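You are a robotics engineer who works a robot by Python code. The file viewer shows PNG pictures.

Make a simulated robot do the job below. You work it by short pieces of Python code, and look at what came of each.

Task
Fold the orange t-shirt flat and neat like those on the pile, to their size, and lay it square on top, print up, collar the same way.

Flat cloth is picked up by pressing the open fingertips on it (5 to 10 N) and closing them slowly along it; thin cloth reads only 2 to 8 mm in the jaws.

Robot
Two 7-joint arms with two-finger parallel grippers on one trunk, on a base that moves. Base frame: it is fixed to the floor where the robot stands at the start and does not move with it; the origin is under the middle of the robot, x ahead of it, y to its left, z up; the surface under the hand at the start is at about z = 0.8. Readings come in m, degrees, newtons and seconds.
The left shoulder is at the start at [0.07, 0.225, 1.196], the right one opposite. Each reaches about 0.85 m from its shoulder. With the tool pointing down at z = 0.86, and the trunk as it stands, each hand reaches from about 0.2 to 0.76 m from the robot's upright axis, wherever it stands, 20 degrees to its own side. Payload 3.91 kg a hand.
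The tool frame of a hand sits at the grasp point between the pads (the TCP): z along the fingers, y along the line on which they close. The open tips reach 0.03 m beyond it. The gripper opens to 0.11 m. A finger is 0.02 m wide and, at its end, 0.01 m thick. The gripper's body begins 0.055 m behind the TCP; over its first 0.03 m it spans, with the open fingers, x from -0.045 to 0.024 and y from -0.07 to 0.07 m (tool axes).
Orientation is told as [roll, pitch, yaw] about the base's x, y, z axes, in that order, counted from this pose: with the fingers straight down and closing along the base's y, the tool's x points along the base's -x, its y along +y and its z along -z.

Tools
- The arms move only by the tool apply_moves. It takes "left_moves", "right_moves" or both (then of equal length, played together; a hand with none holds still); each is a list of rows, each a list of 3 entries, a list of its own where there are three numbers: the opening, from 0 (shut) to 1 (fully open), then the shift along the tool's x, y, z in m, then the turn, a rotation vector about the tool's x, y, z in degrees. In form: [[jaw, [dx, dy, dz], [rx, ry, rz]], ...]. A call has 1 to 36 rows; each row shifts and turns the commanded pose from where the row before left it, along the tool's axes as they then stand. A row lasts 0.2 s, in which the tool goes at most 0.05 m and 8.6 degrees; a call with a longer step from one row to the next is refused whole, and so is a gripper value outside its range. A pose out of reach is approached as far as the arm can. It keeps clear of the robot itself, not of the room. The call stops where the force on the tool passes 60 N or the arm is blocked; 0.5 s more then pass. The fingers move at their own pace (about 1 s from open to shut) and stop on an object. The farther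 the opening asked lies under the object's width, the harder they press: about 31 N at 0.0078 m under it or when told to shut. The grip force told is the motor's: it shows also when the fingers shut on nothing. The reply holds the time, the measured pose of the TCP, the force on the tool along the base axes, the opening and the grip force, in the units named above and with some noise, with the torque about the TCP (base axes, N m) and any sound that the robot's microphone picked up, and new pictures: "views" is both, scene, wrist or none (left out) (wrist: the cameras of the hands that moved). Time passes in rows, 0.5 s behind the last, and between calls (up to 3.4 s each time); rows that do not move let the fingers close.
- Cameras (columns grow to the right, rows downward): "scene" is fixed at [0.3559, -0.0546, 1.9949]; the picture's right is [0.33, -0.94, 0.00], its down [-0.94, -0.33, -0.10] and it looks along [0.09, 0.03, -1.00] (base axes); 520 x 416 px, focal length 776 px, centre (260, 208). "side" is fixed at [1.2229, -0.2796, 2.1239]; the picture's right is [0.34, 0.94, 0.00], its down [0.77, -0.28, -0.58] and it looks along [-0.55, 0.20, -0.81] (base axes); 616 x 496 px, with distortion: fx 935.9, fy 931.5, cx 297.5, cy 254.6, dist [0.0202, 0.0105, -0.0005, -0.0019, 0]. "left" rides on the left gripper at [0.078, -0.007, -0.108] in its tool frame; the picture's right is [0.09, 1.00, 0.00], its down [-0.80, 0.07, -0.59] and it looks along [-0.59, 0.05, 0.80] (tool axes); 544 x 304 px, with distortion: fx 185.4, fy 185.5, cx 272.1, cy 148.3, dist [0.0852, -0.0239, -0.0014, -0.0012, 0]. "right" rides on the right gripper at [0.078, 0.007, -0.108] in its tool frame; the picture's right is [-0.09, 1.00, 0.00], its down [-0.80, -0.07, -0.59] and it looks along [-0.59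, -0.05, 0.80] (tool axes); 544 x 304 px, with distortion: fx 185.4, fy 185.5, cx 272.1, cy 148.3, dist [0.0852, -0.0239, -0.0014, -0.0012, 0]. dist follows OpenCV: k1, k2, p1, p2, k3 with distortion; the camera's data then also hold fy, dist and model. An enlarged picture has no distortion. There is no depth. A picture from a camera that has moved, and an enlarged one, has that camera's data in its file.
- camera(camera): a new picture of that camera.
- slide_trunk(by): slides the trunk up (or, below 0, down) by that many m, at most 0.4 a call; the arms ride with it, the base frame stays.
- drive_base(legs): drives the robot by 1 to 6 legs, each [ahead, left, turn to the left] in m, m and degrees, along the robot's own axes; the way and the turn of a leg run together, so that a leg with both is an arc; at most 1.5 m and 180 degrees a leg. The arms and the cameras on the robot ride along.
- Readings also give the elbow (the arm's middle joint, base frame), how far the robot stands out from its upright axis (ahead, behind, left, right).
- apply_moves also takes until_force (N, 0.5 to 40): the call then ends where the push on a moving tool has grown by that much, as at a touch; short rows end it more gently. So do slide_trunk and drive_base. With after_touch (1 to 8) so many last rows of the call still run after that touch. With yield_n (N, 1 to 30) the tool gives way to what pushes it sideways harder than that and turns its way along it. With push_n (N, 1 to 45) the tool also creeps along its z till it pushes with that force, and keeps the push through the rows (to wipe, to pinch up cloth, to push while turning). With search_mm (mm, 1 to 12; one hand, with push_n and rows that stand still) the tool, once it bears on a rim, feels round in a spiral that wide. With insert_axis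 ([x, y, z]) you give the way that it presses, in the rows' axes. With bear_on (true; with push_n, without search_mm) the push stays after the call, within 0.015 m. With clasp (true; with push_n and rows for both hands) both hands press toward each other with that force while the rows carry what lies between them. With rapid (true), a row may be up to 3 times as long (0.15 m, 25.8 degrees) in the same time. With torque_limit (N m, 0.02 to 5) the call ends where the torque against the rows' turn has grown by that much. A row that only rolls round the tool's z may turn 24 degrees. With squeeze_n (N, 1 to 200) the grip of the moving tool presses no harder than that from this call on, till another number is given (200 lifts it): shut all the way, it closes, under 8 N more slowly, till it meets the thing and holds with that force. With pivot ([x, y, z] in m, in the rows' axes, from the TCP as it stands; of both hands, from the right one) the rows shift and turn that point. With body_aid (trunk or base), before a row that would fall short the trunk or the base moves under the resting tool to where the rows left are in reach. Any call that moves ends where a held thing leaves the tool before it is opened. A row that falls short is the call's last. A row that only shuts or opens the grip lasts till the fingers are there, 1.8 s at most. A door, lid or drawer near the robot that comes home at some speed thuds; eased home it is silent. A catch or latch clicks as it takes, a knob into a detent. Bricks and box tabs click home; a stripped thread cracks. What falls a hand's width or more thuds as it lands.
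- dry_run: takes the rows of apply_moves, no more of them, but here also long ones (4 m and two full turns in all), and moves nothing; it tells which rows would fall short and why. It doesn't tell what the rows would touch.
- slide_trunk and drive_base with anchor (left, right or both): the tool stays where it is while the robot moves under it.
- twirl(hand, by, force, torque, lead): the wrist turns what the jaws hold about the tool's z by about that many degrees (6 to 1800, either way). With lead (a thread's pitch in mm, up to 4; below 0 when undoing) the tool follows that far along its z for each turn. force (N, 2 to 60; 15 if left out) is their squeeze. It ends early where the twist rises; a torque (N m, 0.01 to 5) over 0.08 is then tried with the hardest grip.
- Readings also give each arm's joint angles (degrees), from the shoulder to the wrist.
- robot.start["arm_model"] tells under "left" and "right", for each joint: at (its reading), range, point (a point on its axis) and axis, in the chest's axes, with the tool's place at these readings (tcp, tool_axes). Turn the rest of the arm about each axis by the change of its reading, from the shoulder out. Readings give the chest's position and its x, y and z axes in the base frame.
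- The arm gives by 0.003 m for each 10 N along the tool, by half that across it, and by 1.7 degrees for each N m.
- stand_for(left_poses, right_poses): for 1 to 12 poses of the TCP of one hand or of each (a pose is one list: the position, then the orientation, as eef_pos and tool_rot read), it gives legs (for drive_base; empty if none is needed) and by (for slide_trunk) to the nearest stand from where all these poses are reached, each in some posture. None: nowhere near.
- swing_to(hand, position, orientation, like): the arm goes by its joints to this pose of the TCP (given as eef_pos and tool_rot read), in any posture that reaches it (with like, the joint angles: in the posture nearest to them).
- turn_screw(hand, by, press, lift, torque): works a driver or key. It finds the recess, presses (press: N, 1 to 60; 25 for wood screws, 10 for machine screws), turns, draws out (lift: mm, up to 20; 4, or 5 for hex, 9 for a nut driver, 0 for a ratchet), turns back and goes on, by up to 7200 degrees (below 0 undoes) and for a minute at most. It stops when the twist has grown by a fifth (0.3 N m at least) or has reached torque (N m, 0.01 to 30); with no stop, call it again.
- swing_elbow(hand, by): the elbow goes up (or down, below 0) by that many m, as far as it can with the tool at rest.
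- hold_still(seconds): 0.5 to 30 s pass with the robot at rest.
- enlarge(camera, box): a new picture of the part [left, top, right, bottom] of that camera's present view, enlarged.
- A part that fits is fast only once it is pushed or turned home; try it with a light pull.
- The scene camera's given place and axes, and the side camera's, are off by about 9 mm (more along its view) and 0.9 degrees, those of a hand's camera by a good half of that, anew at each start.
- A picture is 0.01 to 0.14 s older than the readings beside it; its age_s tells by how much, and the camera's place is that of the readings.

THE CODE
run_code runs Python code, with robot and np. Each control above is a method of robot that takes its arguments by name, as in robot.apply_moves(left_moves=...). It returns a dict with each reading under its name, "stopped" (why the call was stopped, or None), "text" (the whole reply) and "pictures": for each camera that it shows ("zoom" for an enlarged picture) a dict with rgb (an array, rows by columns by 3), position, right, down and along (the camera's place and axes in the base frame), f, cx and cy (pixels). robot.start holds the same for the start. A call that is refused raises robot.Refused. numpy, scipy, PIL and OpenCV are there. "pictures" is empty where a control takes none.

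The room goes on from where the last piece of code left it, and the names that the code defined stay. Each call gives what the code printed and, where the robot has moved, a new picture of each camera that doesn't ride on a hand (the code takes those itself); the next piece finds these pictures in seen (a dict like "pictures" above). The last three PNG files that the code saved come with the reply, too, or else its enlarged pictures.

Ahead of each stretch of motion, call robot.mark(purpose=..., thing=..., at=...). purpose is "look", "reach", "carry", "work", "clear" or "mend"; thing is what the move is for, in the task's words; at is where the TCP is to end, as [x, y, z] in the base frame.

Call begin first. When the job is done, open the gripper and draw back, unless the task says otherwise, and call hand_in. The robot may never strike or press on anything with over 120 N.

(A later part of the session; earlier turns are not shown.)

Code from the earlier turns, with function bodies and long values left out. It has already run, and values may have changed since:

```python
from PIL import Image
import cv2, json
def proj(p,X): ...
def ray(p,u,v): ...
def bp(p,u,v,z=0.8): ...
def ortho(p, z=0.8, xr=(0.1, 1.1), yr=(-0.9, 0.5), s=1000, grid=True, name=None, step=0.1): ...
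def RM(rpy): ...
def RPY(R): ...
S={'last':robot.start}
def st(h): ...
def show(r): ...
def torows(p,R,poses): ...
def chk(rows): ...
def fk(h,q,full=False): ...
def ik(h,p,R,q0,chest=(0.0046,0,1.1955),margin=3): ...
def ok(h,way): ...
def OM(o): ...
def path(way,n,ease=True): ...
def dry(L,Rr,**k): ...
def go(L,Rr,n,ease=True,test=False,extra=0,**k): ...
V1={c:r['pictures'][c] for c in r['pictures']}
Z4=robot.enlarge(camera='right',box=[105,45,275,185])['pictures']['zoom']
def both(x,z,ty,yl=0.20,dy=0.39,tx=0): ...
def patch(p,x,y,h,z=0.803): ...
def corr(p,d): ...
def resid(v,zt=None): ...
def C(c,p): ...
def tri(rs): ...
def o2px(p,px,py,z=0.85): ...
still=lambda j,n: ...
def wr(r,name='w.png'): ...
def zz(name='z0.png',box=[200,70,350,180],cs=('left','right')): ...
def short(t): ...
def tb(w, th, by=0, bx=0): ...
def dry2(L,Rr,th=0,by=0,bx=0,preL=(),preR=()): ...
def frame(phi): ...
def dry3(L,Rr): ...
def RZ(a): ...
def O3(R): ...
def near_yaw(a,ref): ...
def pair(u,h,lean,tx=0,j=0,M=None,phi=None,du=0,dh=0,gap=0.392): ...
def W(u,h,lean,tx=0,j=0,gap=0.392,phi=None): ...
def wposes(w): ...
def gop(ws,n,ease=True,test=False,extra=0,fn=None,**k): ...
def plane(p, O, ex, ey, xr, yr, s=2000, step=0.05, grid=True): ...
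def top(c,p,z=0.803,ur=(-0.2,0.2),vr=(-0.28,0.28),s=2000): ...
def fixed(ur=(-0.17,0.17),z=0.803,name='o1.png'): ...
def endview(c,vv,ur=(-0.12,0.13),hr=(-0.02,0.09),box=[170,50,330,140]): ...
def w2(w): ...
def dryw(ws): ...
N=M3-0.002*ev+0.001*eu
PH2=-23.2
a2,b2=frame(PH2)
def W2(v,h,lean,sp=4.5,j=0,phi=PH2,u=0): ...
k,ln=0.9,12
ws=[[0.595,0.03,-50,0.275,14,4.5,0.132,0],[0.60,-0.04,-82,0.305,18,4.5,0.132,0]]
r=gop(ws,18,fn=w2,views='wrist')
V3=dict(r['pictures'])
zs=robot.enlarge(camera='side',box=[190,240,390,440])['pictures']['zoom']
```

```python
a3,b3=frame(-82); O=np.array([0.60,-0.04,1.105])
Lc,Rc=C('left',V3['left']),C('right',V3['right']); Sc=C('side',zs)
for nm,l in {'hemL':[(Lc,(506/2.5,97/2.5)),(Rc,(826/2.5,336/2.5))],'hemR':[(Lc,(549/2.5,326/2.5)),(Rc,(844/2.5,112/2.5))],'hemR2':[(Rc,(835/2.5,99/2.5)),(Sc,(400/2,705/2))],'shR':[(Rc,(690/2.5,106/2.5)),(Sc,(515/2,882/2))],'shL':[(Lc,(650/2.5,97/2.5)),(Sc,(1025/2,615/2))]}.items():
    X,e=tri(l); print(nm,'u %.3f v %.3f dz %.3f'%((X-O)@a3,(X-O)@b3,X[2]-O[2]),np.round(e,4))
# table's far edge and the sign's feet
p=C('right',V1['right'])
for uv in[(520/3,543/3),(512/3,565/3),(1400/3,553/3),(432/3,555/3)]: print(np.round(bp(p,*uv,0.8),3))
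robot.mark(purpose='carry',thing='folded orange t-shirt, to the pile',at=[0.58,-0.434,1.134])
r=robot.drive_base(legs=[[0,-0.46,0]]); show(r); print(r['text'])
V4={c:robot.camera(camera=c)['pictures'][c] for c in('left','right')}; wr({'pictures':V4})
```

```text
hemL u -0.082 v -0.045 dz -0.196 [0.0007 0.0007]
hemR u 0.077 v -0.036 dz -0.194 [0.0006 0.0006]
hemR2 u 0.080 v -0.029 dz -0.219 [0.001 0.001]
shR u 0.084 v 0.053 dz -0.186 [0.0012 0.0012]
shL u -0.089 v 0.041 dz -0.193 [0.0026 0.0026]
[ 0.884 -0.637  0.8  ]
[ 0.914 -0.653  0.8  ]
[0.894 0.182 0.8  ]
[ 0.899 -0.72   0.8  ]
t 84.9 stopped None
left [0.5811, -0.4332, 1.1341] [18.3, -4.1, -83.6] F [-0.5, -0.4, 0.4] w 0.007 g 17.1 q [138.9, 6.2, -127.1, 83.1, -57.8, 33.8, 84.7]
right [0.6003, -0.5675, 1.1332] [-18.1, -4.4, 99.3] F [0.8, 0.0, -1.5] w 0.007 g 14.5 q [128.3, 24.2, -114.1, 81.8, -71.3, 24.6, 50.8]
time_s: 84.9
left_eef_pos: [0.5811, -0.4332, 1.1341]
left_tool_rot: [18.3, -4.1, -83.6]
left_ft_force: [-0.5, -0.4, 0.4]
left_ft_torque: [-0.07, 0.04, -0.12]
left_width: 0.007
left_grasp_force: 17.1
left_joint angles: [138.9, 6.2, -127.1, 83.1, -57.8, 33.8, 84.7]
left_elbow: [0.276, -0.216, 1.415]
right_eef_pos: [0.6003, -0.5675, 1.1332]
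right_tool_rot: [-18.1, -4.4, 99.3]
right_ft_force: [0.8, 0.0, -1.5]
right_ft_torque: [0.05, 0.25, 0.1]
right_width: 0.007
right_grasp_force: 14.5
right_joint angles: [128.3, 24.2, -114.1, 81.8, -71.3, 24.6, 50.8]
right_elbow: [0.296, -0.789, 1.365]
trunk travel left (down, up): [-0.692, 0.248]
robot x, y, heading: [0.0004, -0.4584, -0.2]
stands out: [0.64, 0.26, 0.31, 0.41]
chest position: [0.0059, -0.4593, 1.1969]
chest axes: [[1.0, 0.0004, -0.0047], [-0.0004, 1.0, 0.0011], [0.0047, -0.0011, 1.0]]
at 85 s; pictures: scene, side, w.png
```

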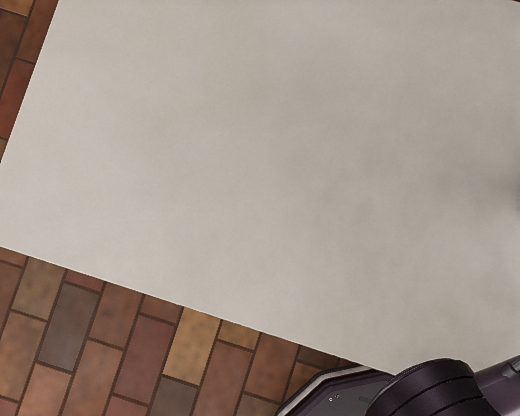

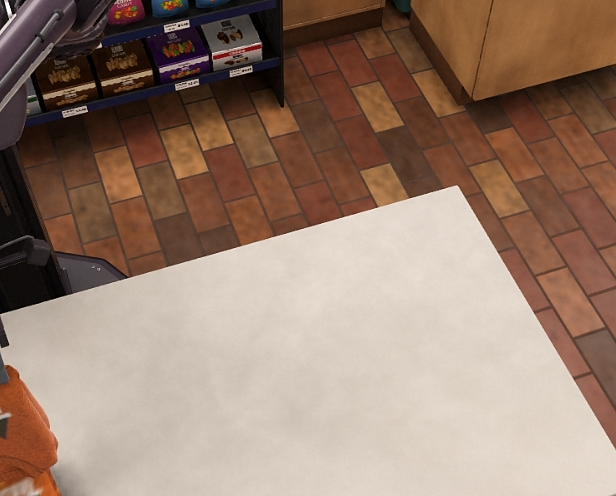

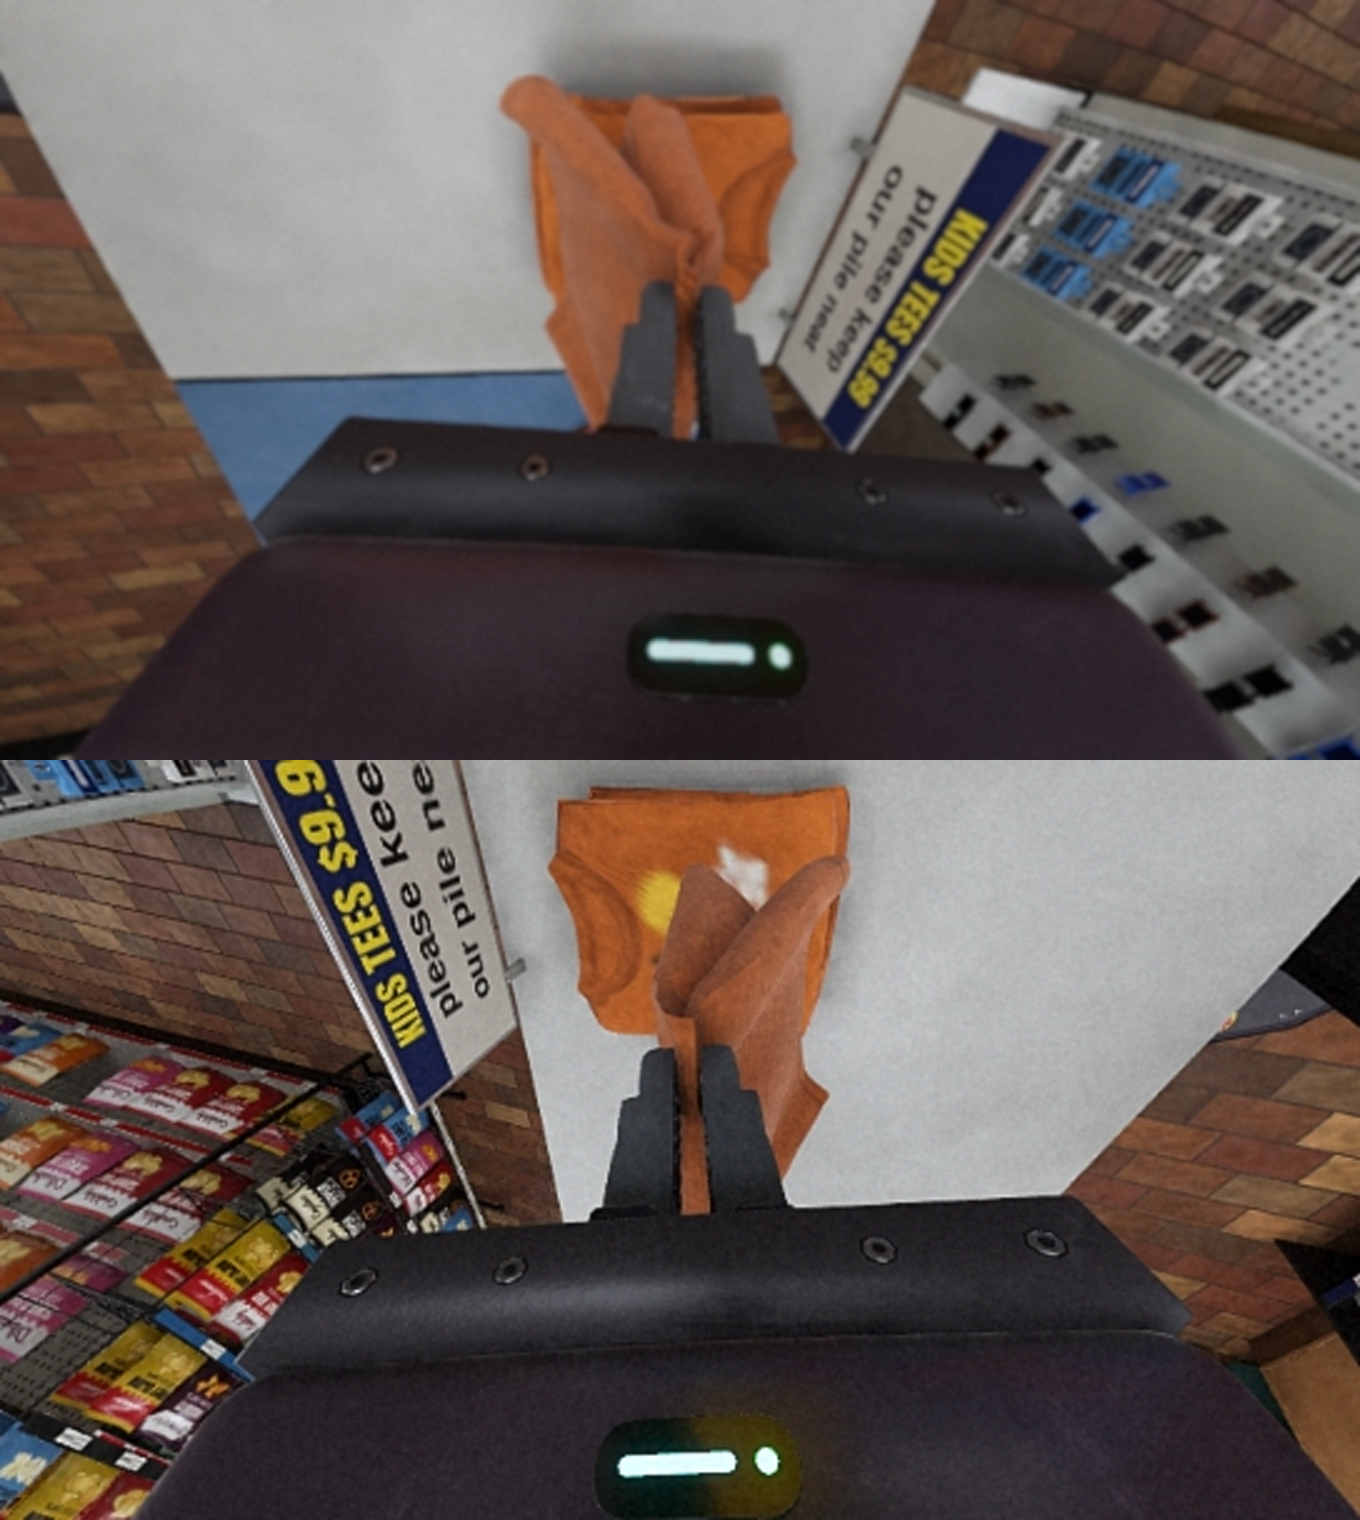

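```python
Lc,Rc=C('left',V4['left']),C('right',V4['right'])
for nm,l in {'signTopL':[(Lc,(1064/2.5,137/2.5)),(Rc,(416/2.5,352/2.5))],'signBotL':[(Lc,(906/2.5,87/2.5)),(Rc,(520/2.5,270/2.5))],'foot':[(Lc,(853/2.5,146/2.5)),(Rc,(524/2.5,207/2.5))],'colL':[(Lc,(796/2.5,160/2.5)),(Rc,(578/2.5,230/2.5))],'colR':[(Lc,(770/2.5,266/2.5)),(Rc,(549/2.5,108/2.5))],'shL':[(Lc,(788/2.5,115/2.5)),(Rc,(605/2.5,270/2.5))]}.items():
    X,e=tri(l); print(nm,np.round(X,4),np.round(e,4))
ZL=robot.enlarge(camera='left',box=[180,20,350,150])['pictures']['zoom']
ZR=robot.enlarge(camera='right',box=[195,0,365,125])['pictures']['zoom']
PC=np.array([0.683,-0.505,0.0]); a3,b3=frame(-81.8)
def ptop(c,p,z=0.858,s=2500): return plane(C(c,p),PC+[0,0,z],a3,b3,(-0.125,0.125),(-0.15,0.15),s,0.025)
Image.fromarray(np.hstack([ptop('left',ZL),ptop('right',ZR),ptop('right',Z4)])).save('o1.png')
```

```text
signTopL [ 0.877  -0.3737  0.9944] [0.0011 0.0011]
signBotL [ 0.8684 -0.3748  0.8473] [0.0007 0.0007]
foot [ 0.8713 -0.4304  0.8121] [0.0003 0.0003]
colL [ 0.7868 -0.4412  0.853 ] [0.001 0.001]
colR [ 0.7999 -0.5414  0.854 ] [0. 0.]
shL [ 0.7586 -0.4088  0.861 ] [0.0003 0.0003]
at 85 s; pictures: o1.png
```

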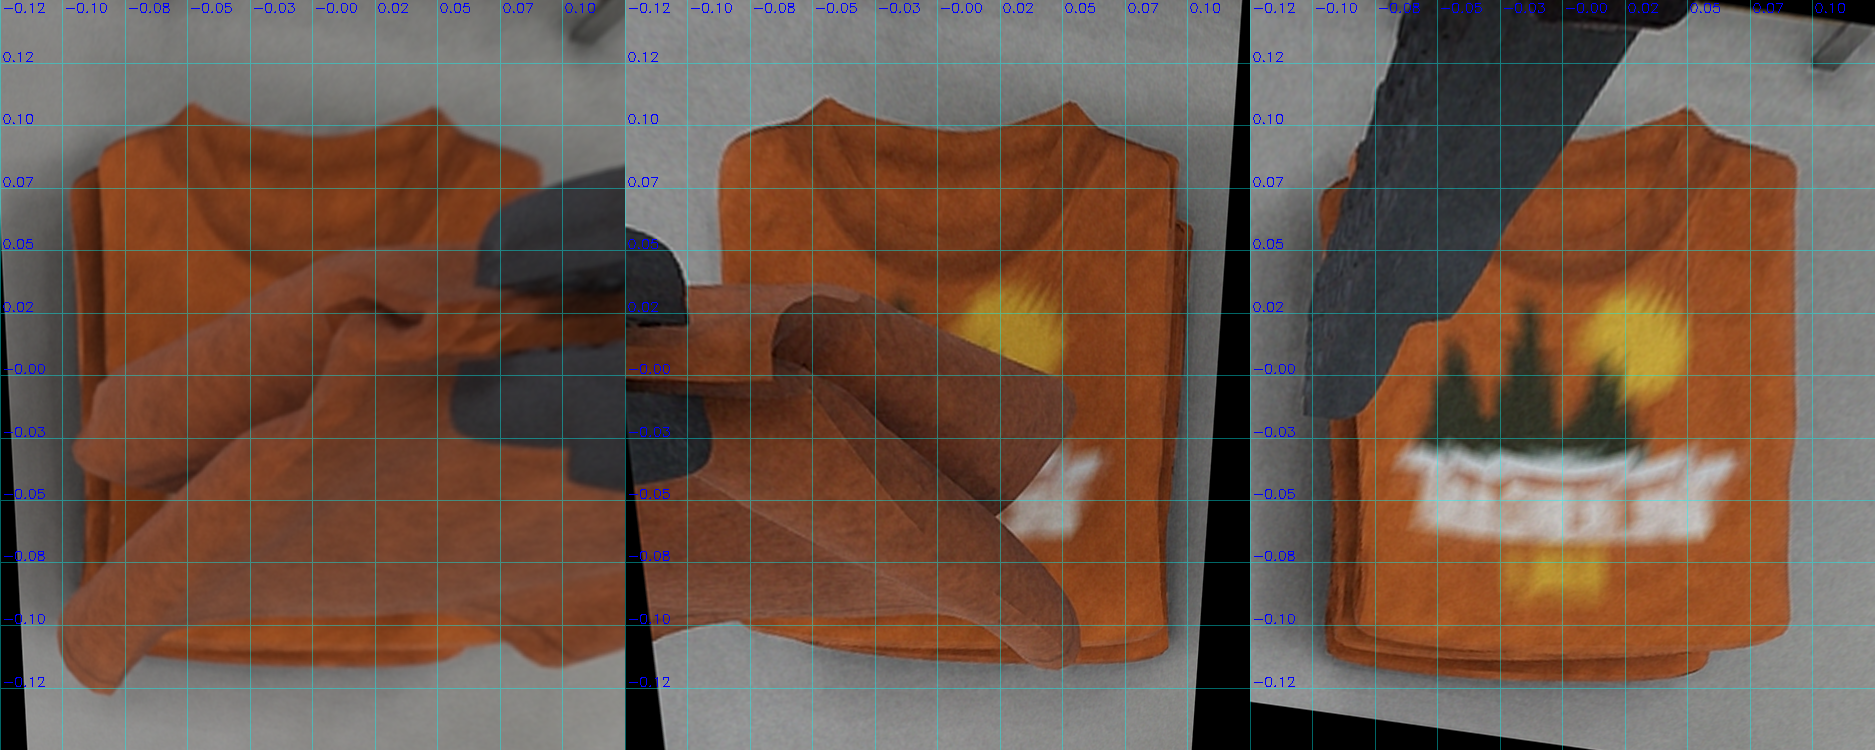

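```python
def W3(v,h,lean,phi=-81.8,u=0.003,j=0,sp=4.5,gap=0.132):
    q=PC+v*b3+u*a3; return [q[0],q[1],phi,h,lean,sp,gap,j]
S['w']=[0.60,-0.4985,-82,0.305,18,4.5,0.132,0]
gop([W3(0.10,0.29,40,-84),W3(0.145,0.25,42,-85),W3(0.05,0.21,42),W3(-0.03,0.14,45),W3(-0.097,0.08,52),W3(-0.14,0.11,52)],36,fn=w2,test=True)
tgt=W3(0.105,0.285,40,-84)
robot.mark(purpose='carry',thing='folded orange t-shirt, over the far end of the pile',at=w2(tgt)[0][0])
r=gop([tgt],18,fn=w2,extra=2,views='wrist'); wr(r); V5=dict(r['pictures'])
```

```text
{'left_moves': array([0.022, 3.004]), 'right_moves': array([0.021, 3.004])}
every row is in reach
{'left_moves': array([0.011, 1.347]), 'right_moves': array([0.011, 1.347])}
every row is in reach
t 89.8 stopped None
left [0.7619, -0.4267, 1.1082] [40.2, -3.7, -86.8] F [-2.5, -1.3, -0.8] w 0.0068 g 15.9 q [115.6, -2.2, -124.0, 47.0, -54.2, 10.4, 61.9]
right [0.7762, -0.5625, 1.1078] [-40.4, -3.4, 98.6] F [0.5, -0.1, -2.6] w 0.0068 g 14.8 q [113.9, 12.9, -118.3, 52.9, -49.1, 10.7, 42.1]
aim [ 0.7611 -0.427   1.1079] [ 0.7754 -0.563   1.1079]
at 90 s; pictures: scene, side, w.png
```

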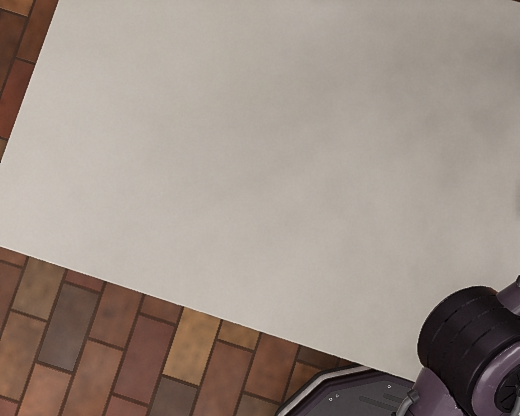

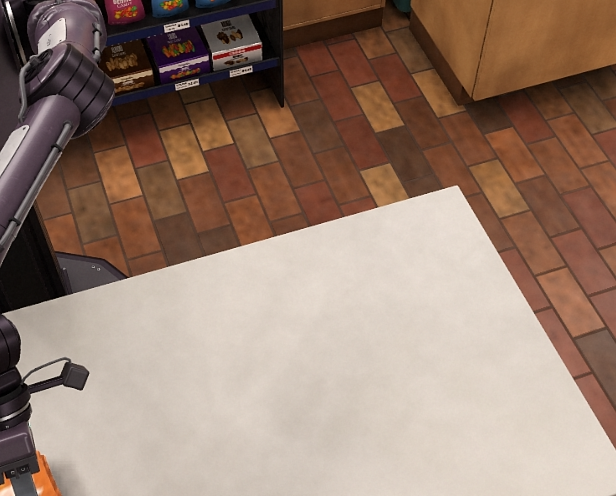

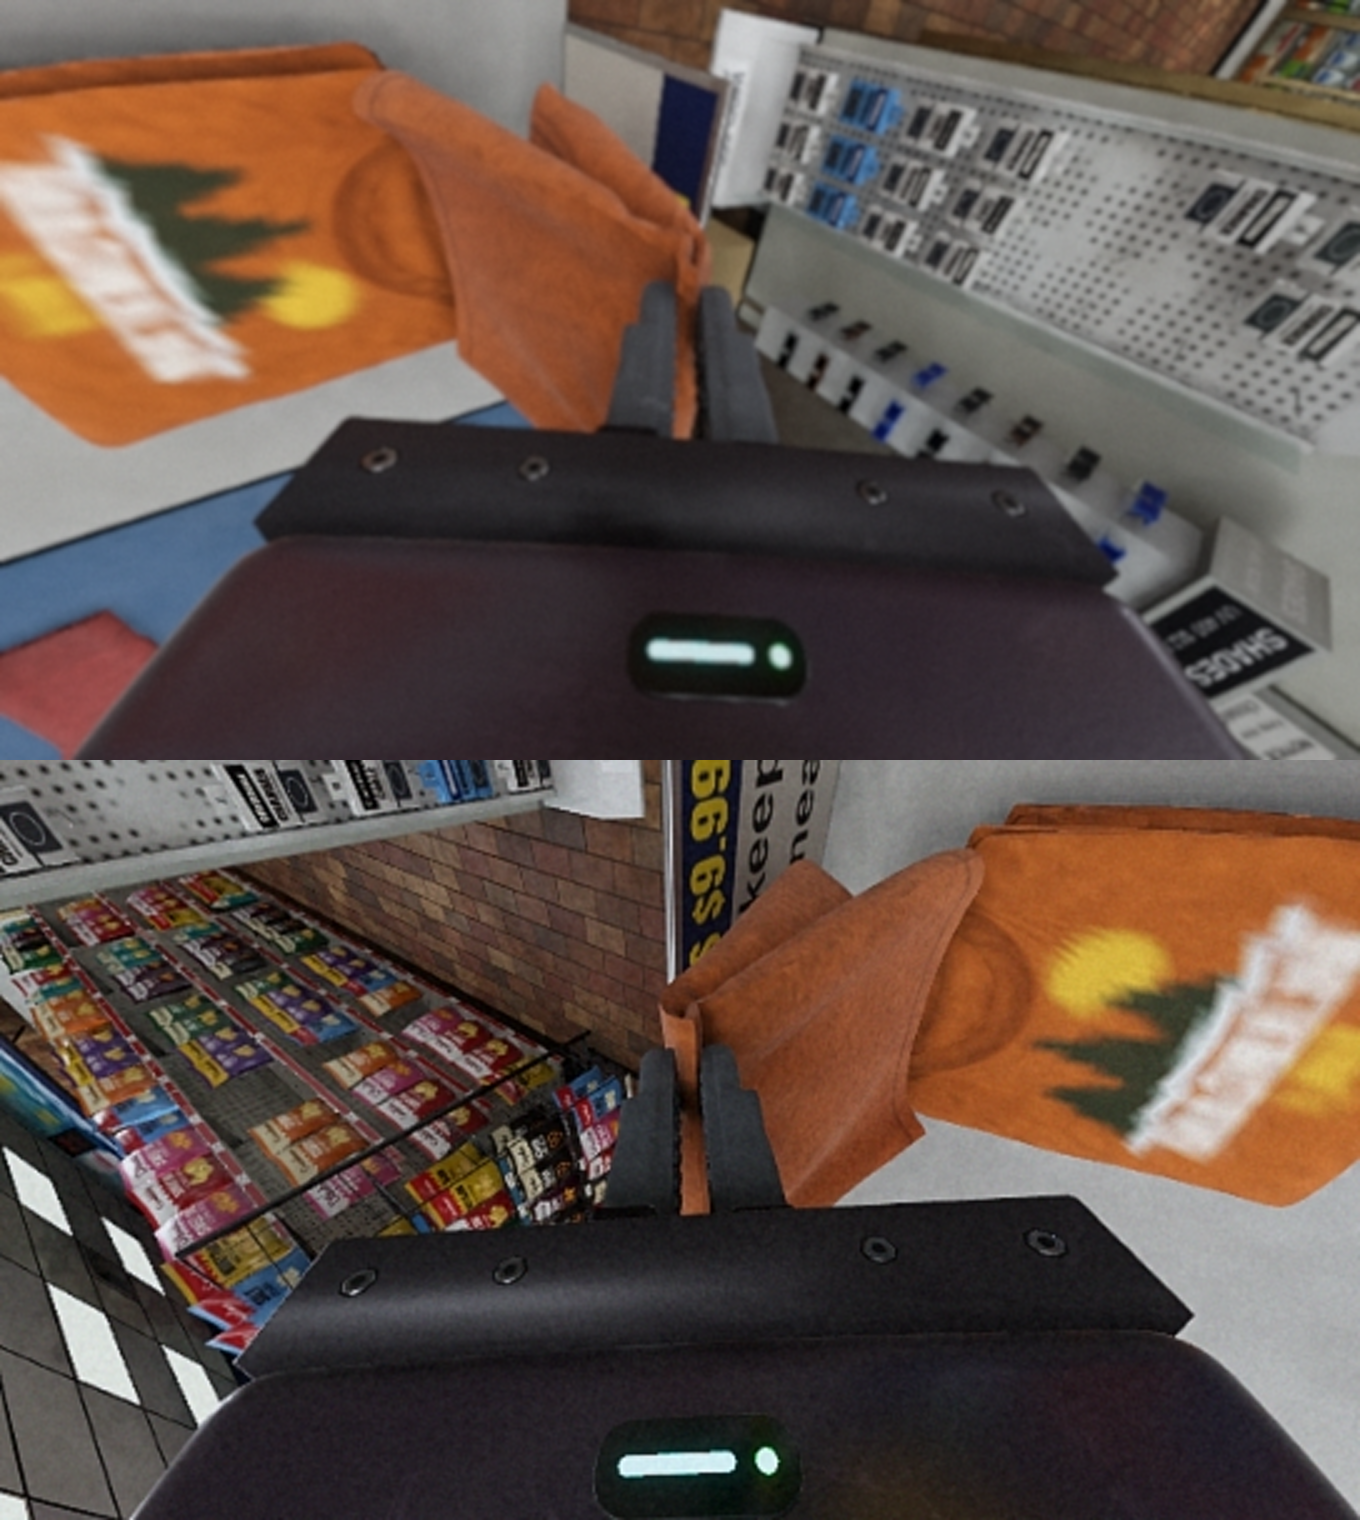

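```python
Lc,Rc=C('left',V5['left']),C('right',V5['right'])
def pf(X): return 'u %.3f v %.3f z %.3f (x %.3f)'%((X-PC)@a3,(X-PC)@b3,X[2],X[0])
for nm,l in {'hemL':[(Lc,(354/2.5,105/2.5)),(Rc,(924/2.5,376/2.5))],'hemR':[(Lc,(461/2.5,356/2.5)),(Rc,(983/2.5,112/2.5))]}.items():
    X,e=tri(l); print(nm,pf(X),np.round(e,4))
for zt in(0.885,0.895,0.905):
    print(zt,'shL',pf(bp(Lc,546/2.5,86/2.5,zt)),'shR',pf(bp(Rc,800/2.5,103/2.5,zt)))
a=robot.enlarge(camera='left',box=[125,15,305,165])['pictures']['zoom']; b=robot.enlarge(camera='right',box=[240,20,420,170])['pictures']['zoom']
Image.fromarray(np.vstack([cv2.resize(z['rgb'],None,fx=2.2,fy=2.2,interpolation=cv2.INTER_CUBIC) for z in(a,b)])).save('z0.png')
```

```text
hemL u -0.079 v 0.065 z 0.893 (x 0.736) [0.0003 0.0003]
hemR u 0.083 v 0.074 z 0.890 (x 0.768) [0.0007 0.0007]
0.885 shL u -0.080 v 0.168 z 0.885 (x 0.838) shR u 0.086 v 0.175 z 0.885 (x 0.868)
0.895 shL u -0.082 v 0.163 z 0.895 (x 0.833) shR u 0.088 v 0.169 z 0.895 (x 0.863)
0.905 shL u -0.085 v 0.158 z 0.905 (x 0.827) shR u 0.090 v 0.164 z 0.905 (x 0.858)
at 91 s; pictures: z0.png
```

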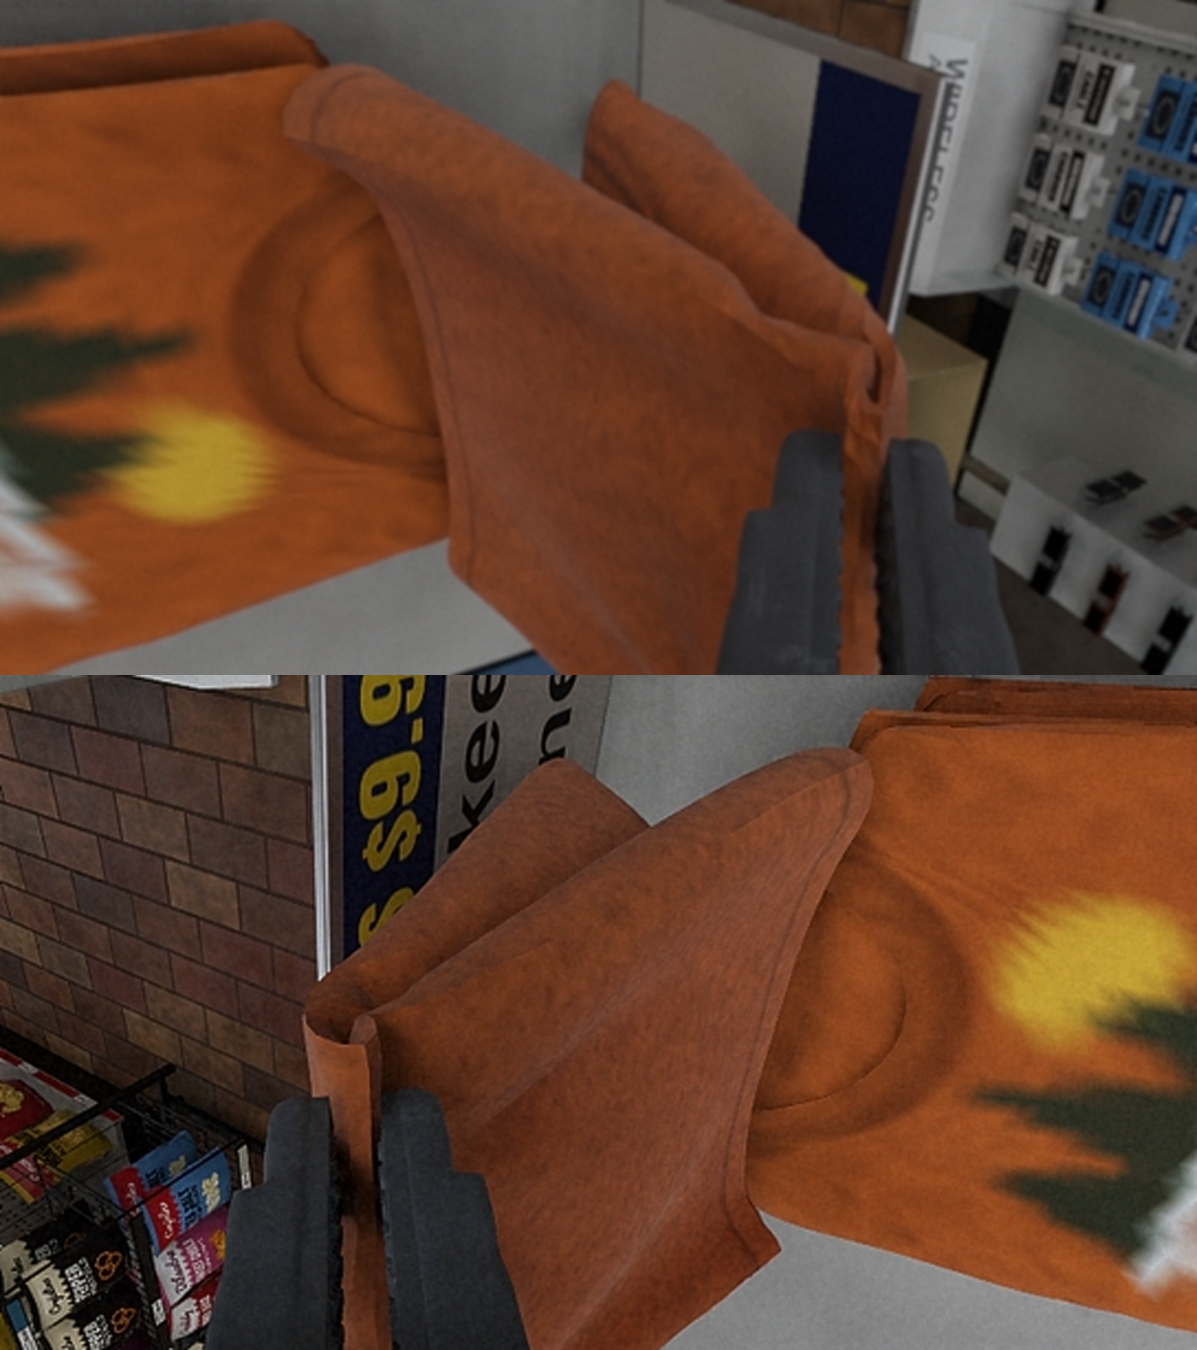

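```python
tgt=W3(0.139,0.240,41,-85.5)
robot.mark(purpose='carry',thing='folded orange t-shirt, hem to the far edge of the pile',at=w2(tgt)[0][0])
r=gop([W3(0.132,0.272,40.5,-85.2),tgt],9,fn=w2,extra=1,views='wrist'); wr(r); V6=dict(r['pictures'])
```

```text
{'left_moves': array([0.009, 0.387]), 'right_moves': array([0.009, 0.387])}
every row is in reach
t 94.4 stopped None
left [0.7953, -0.4216, 1.0632] [41.1, -3.4, -88.7] F [0.5, -2.1, 0.7] w 0.0068 g 16.0 q [107.1, -6.2, -127.3, 34.6, -48.5, 12.2, 56.6]
right [0.8054, -0.5582, 1.0628] [-40.7, -3.7, 97.9] F [1.8, -0.9, -1.6] w 0.0068 g 14.5 q [106.3, 6.9, -119.7, 40.6, -45.1, 12.1, 39.8]
aim [ 0.7961 -0.4215  1.0626] [ 0.8068 -0.5578  1.0626]
at 94 s; pictures: scene, side, w.png
```

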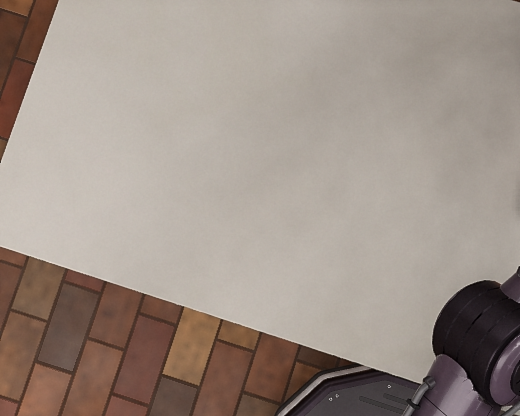

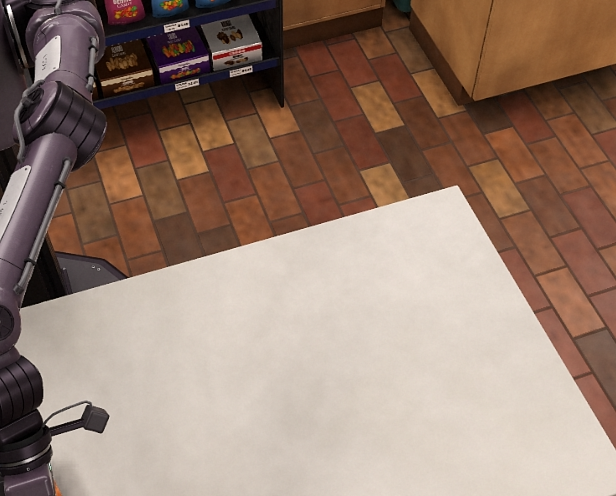

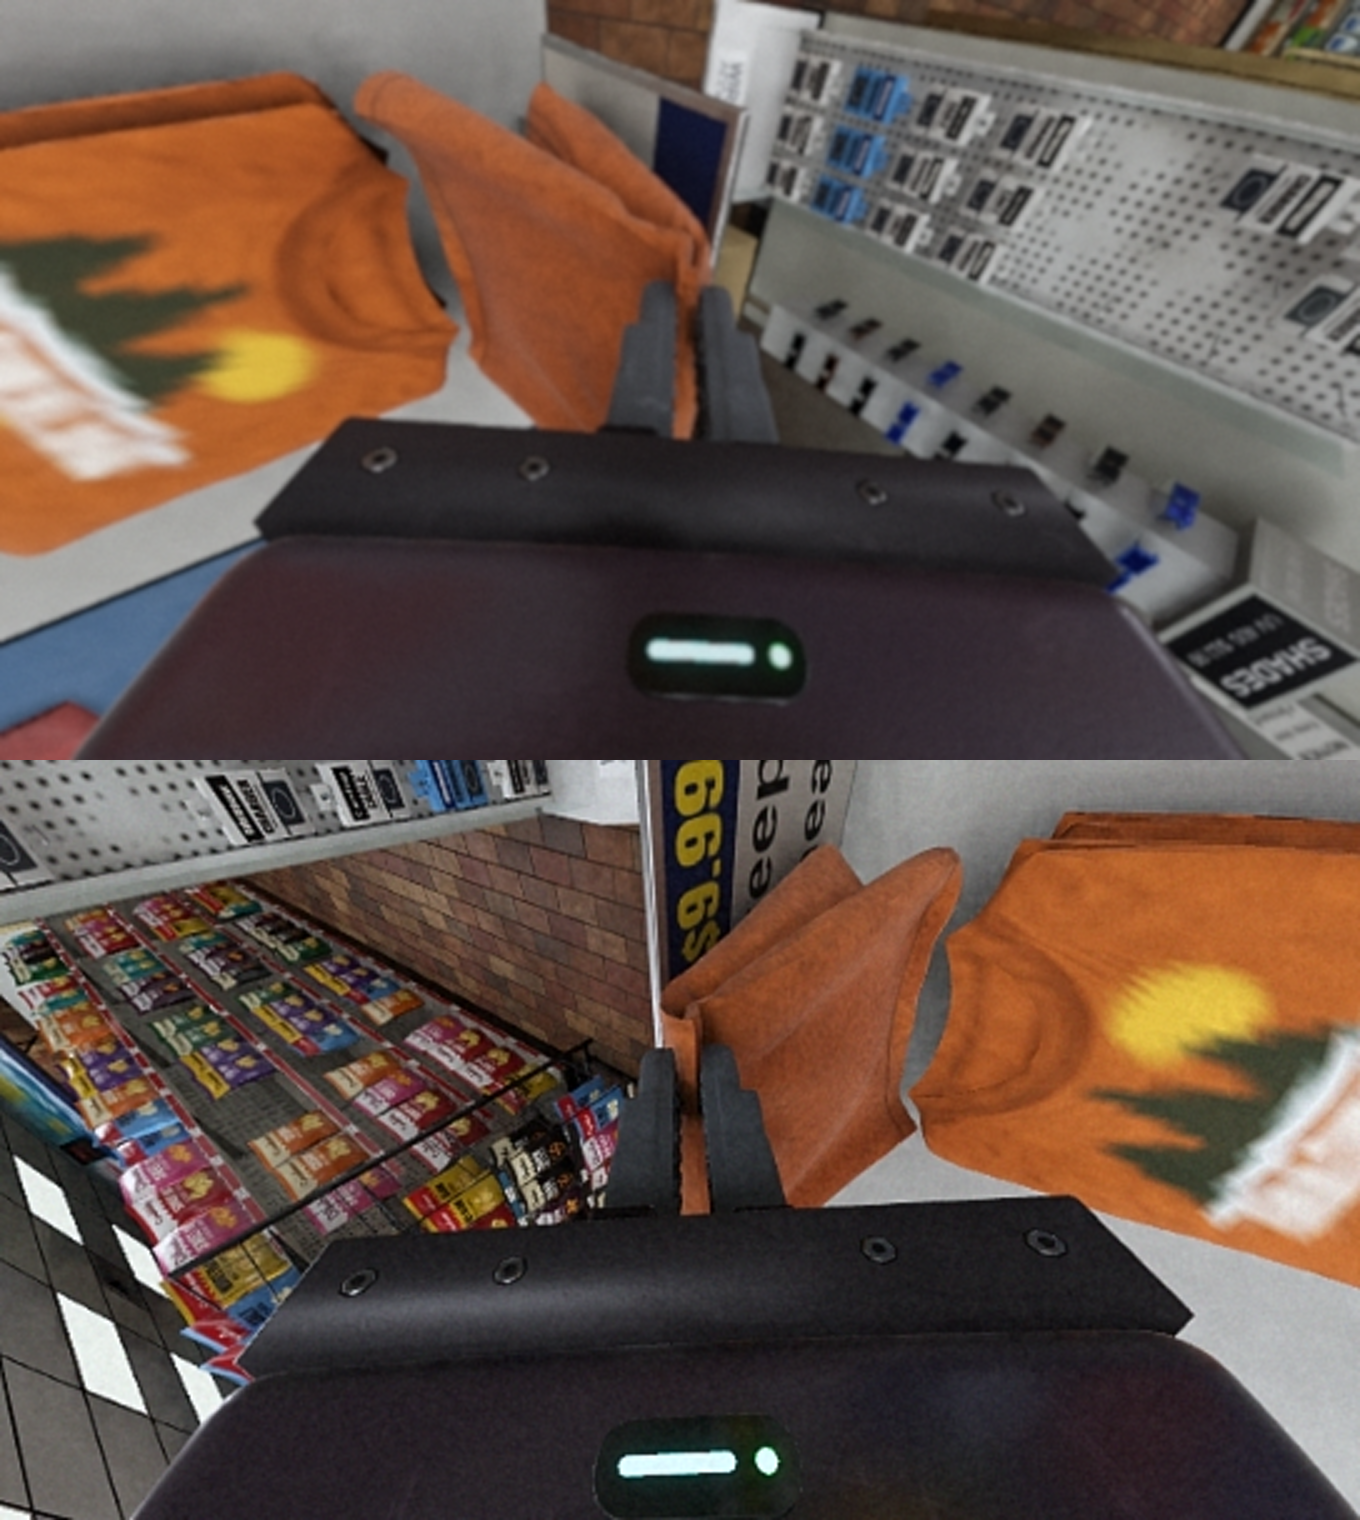

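```python
ws=[W3(0.115,0.234,41,-83.5),W3(0.085,0.232,41,-81.8),W3(0.04,0.218,42),W3(-0.005,0.187,43),W3(-0.04,0.152,45)]
robot.mark(purpose='carry',thing='folded orange t-shirt, laid along the pile',at=w2(ws[-1])[0][0])
r=gop(ws,22,fn=w2,extra=1,views='wrist'); wr(r); V7=dict(r['pictures'])
```

```text
{'left_moves': array([0.011, 0.738]), 'right_moves': array([0.011, 0.738])}
every row is in reach
t 99.9 stopped None
left [0.6139, -0.449, 0.9731] [44.9, -2.7, -84.9] F [-2.1, 0.9, 1.0] w 0.0065 g 15.7 q [110.5, 8.3, -119.2, 91.4, -59.3, -25.4, 88.5]
right [0.6333, -0.5836, 0.9719] [-45.3, -3.0, 101.0] F [1.1, 0.4, -2.1] w 0.0068 g 14.2 q [111.5, 37.6, -124.2, 102.1, -35.5, -21.7, 49.4]
aim [ 0.6132 -0.449   0.9731] [ 0.6327 -0.5843  0.9731]
at 100 s; pictures: scene, side, w.png
```

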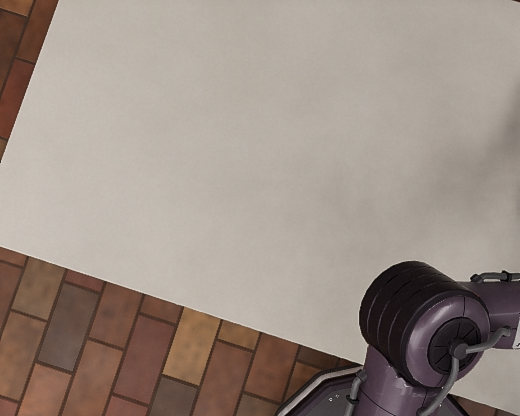

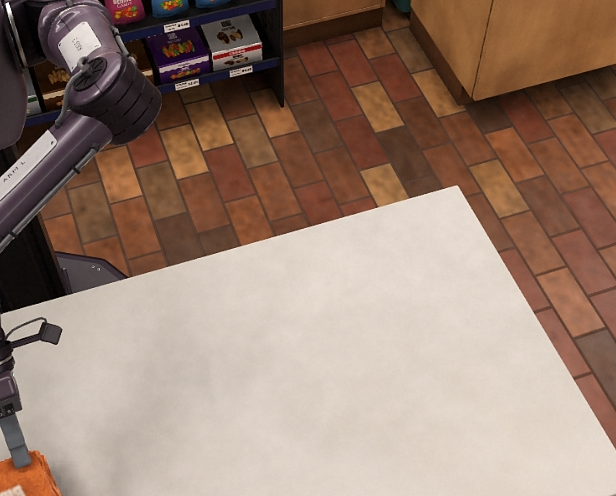

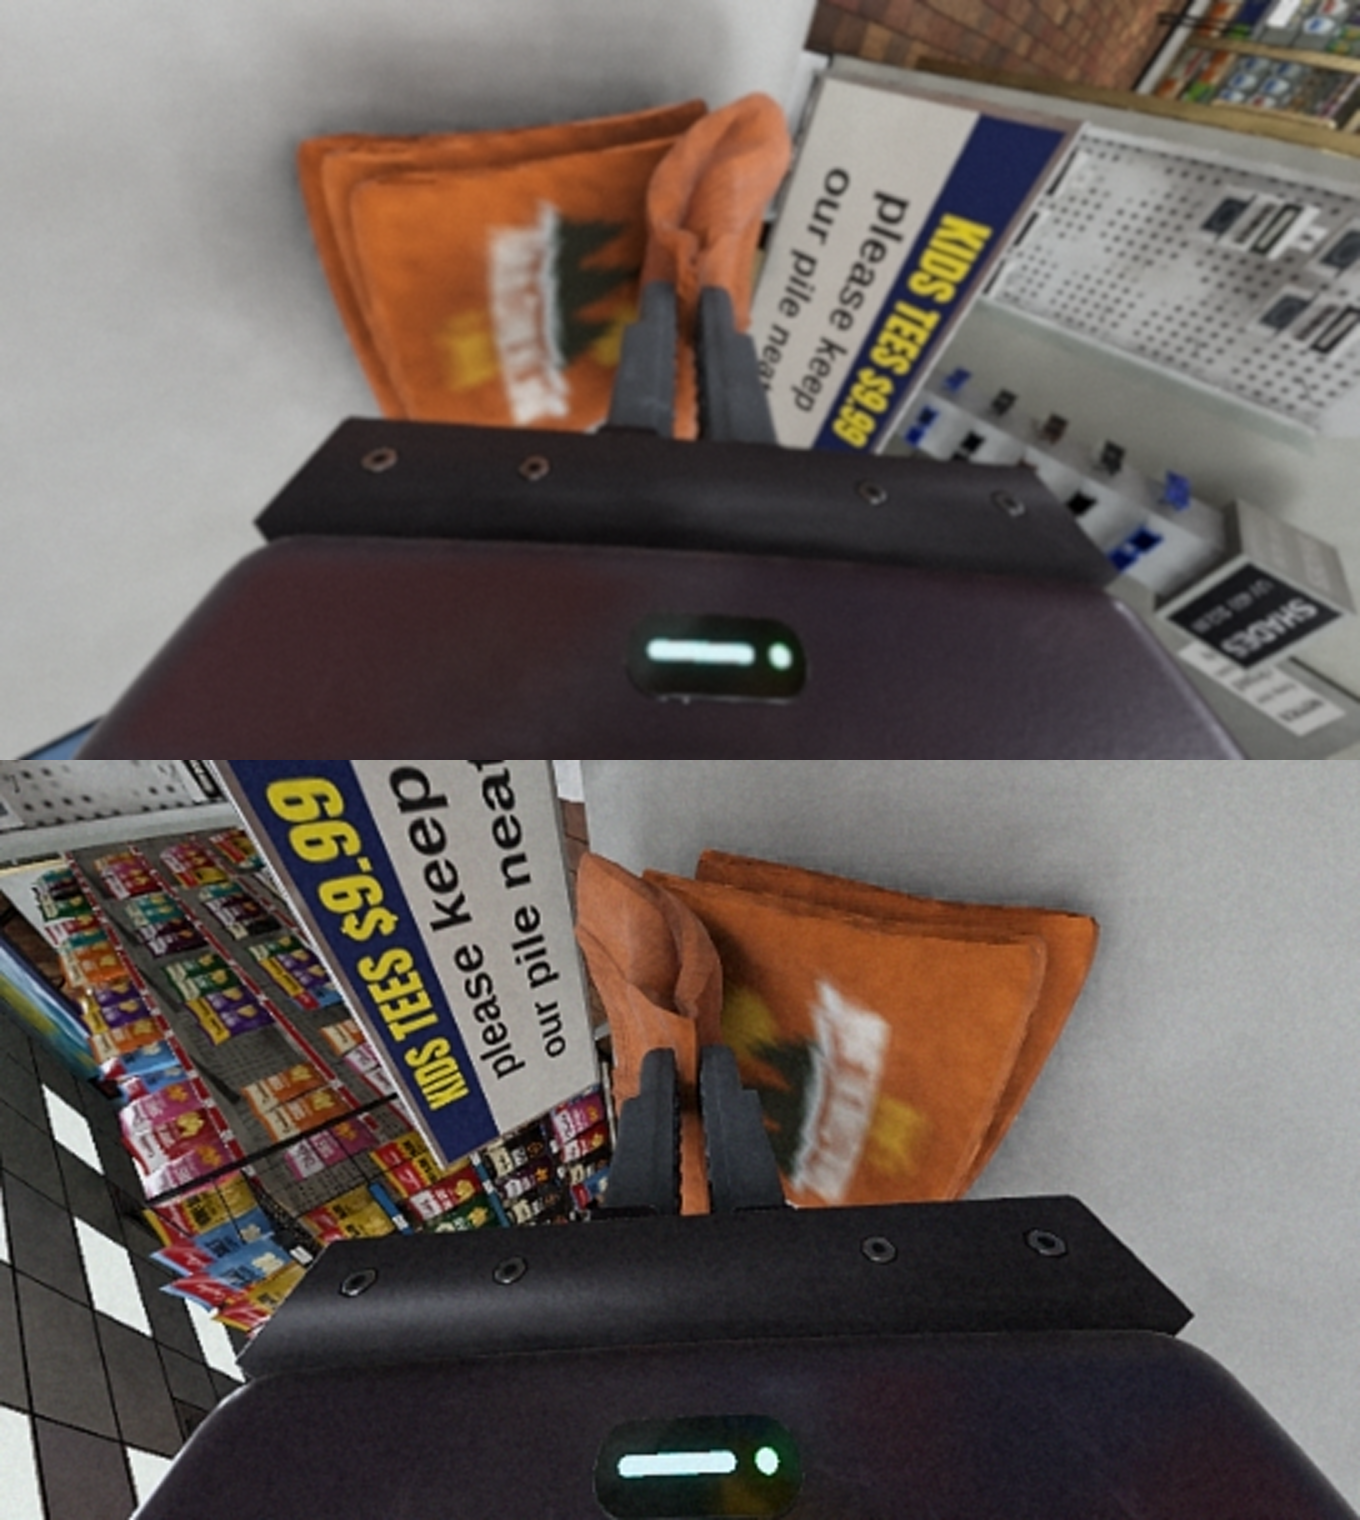

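```python
def both_top(name='o1.png',z=0.858):
    a=robot.enlarge(camera='left',box=[90,10,350,190])['pictures']['zoom']; b=robot.enlarge(camera='right',box=[200,10,460,190])['pictures']['zoom']
    S['zl'],S['zr']=a,b
    Image.fromarray(np.hstack([ptop('left',a,z),ptop('right',b,z)])).save(name)
both_top('o0.png')
ws=[W3(-0.068,0.119,50),W3(-0.086,0.092,55),W3(-0.094,0.078,58)]
robot.mark(purpose='carry',thing='folded orange t-shirt, fold onto the near edge of the pile',at=w2(ws[-1])[0][0])
r=gop(ws,13,fn=w2,extra=1,views='wrist'); wr(r); V8=dict(r['pictures']); both_top(z=0.868)
```

```text
{'left_moves': array([0.009, 1.4  ]), 'right_moves': array([0.009, 1.4  ])}
every row is in reach
t 103.4 stopped None
left [0.5555, -0.4583, 0.893] [58.2, -2.5, -85.5] F [-1.2, 1.1, 1.3] w 0.0065 g 14.8 q [100.1, -0.8, -127.0, 96.8, -64.8, -51.5, 107.9]
right [0.5744, -0.5935, 0.8947] [-58.1, -2.5, 102.2] F [2.0, 1.3, -1.4] w 0.0068 g 13.8 q [90.6, 50.1, -124.7, 112.9, -0.4, -44.8, 17.8]
aim [ 0.5555 -0.4573  0.8938] [ 0.575  -0.5926  0.8938]
at 104 s; pictures: scene, side, o0.png, w.png, o1.png
```

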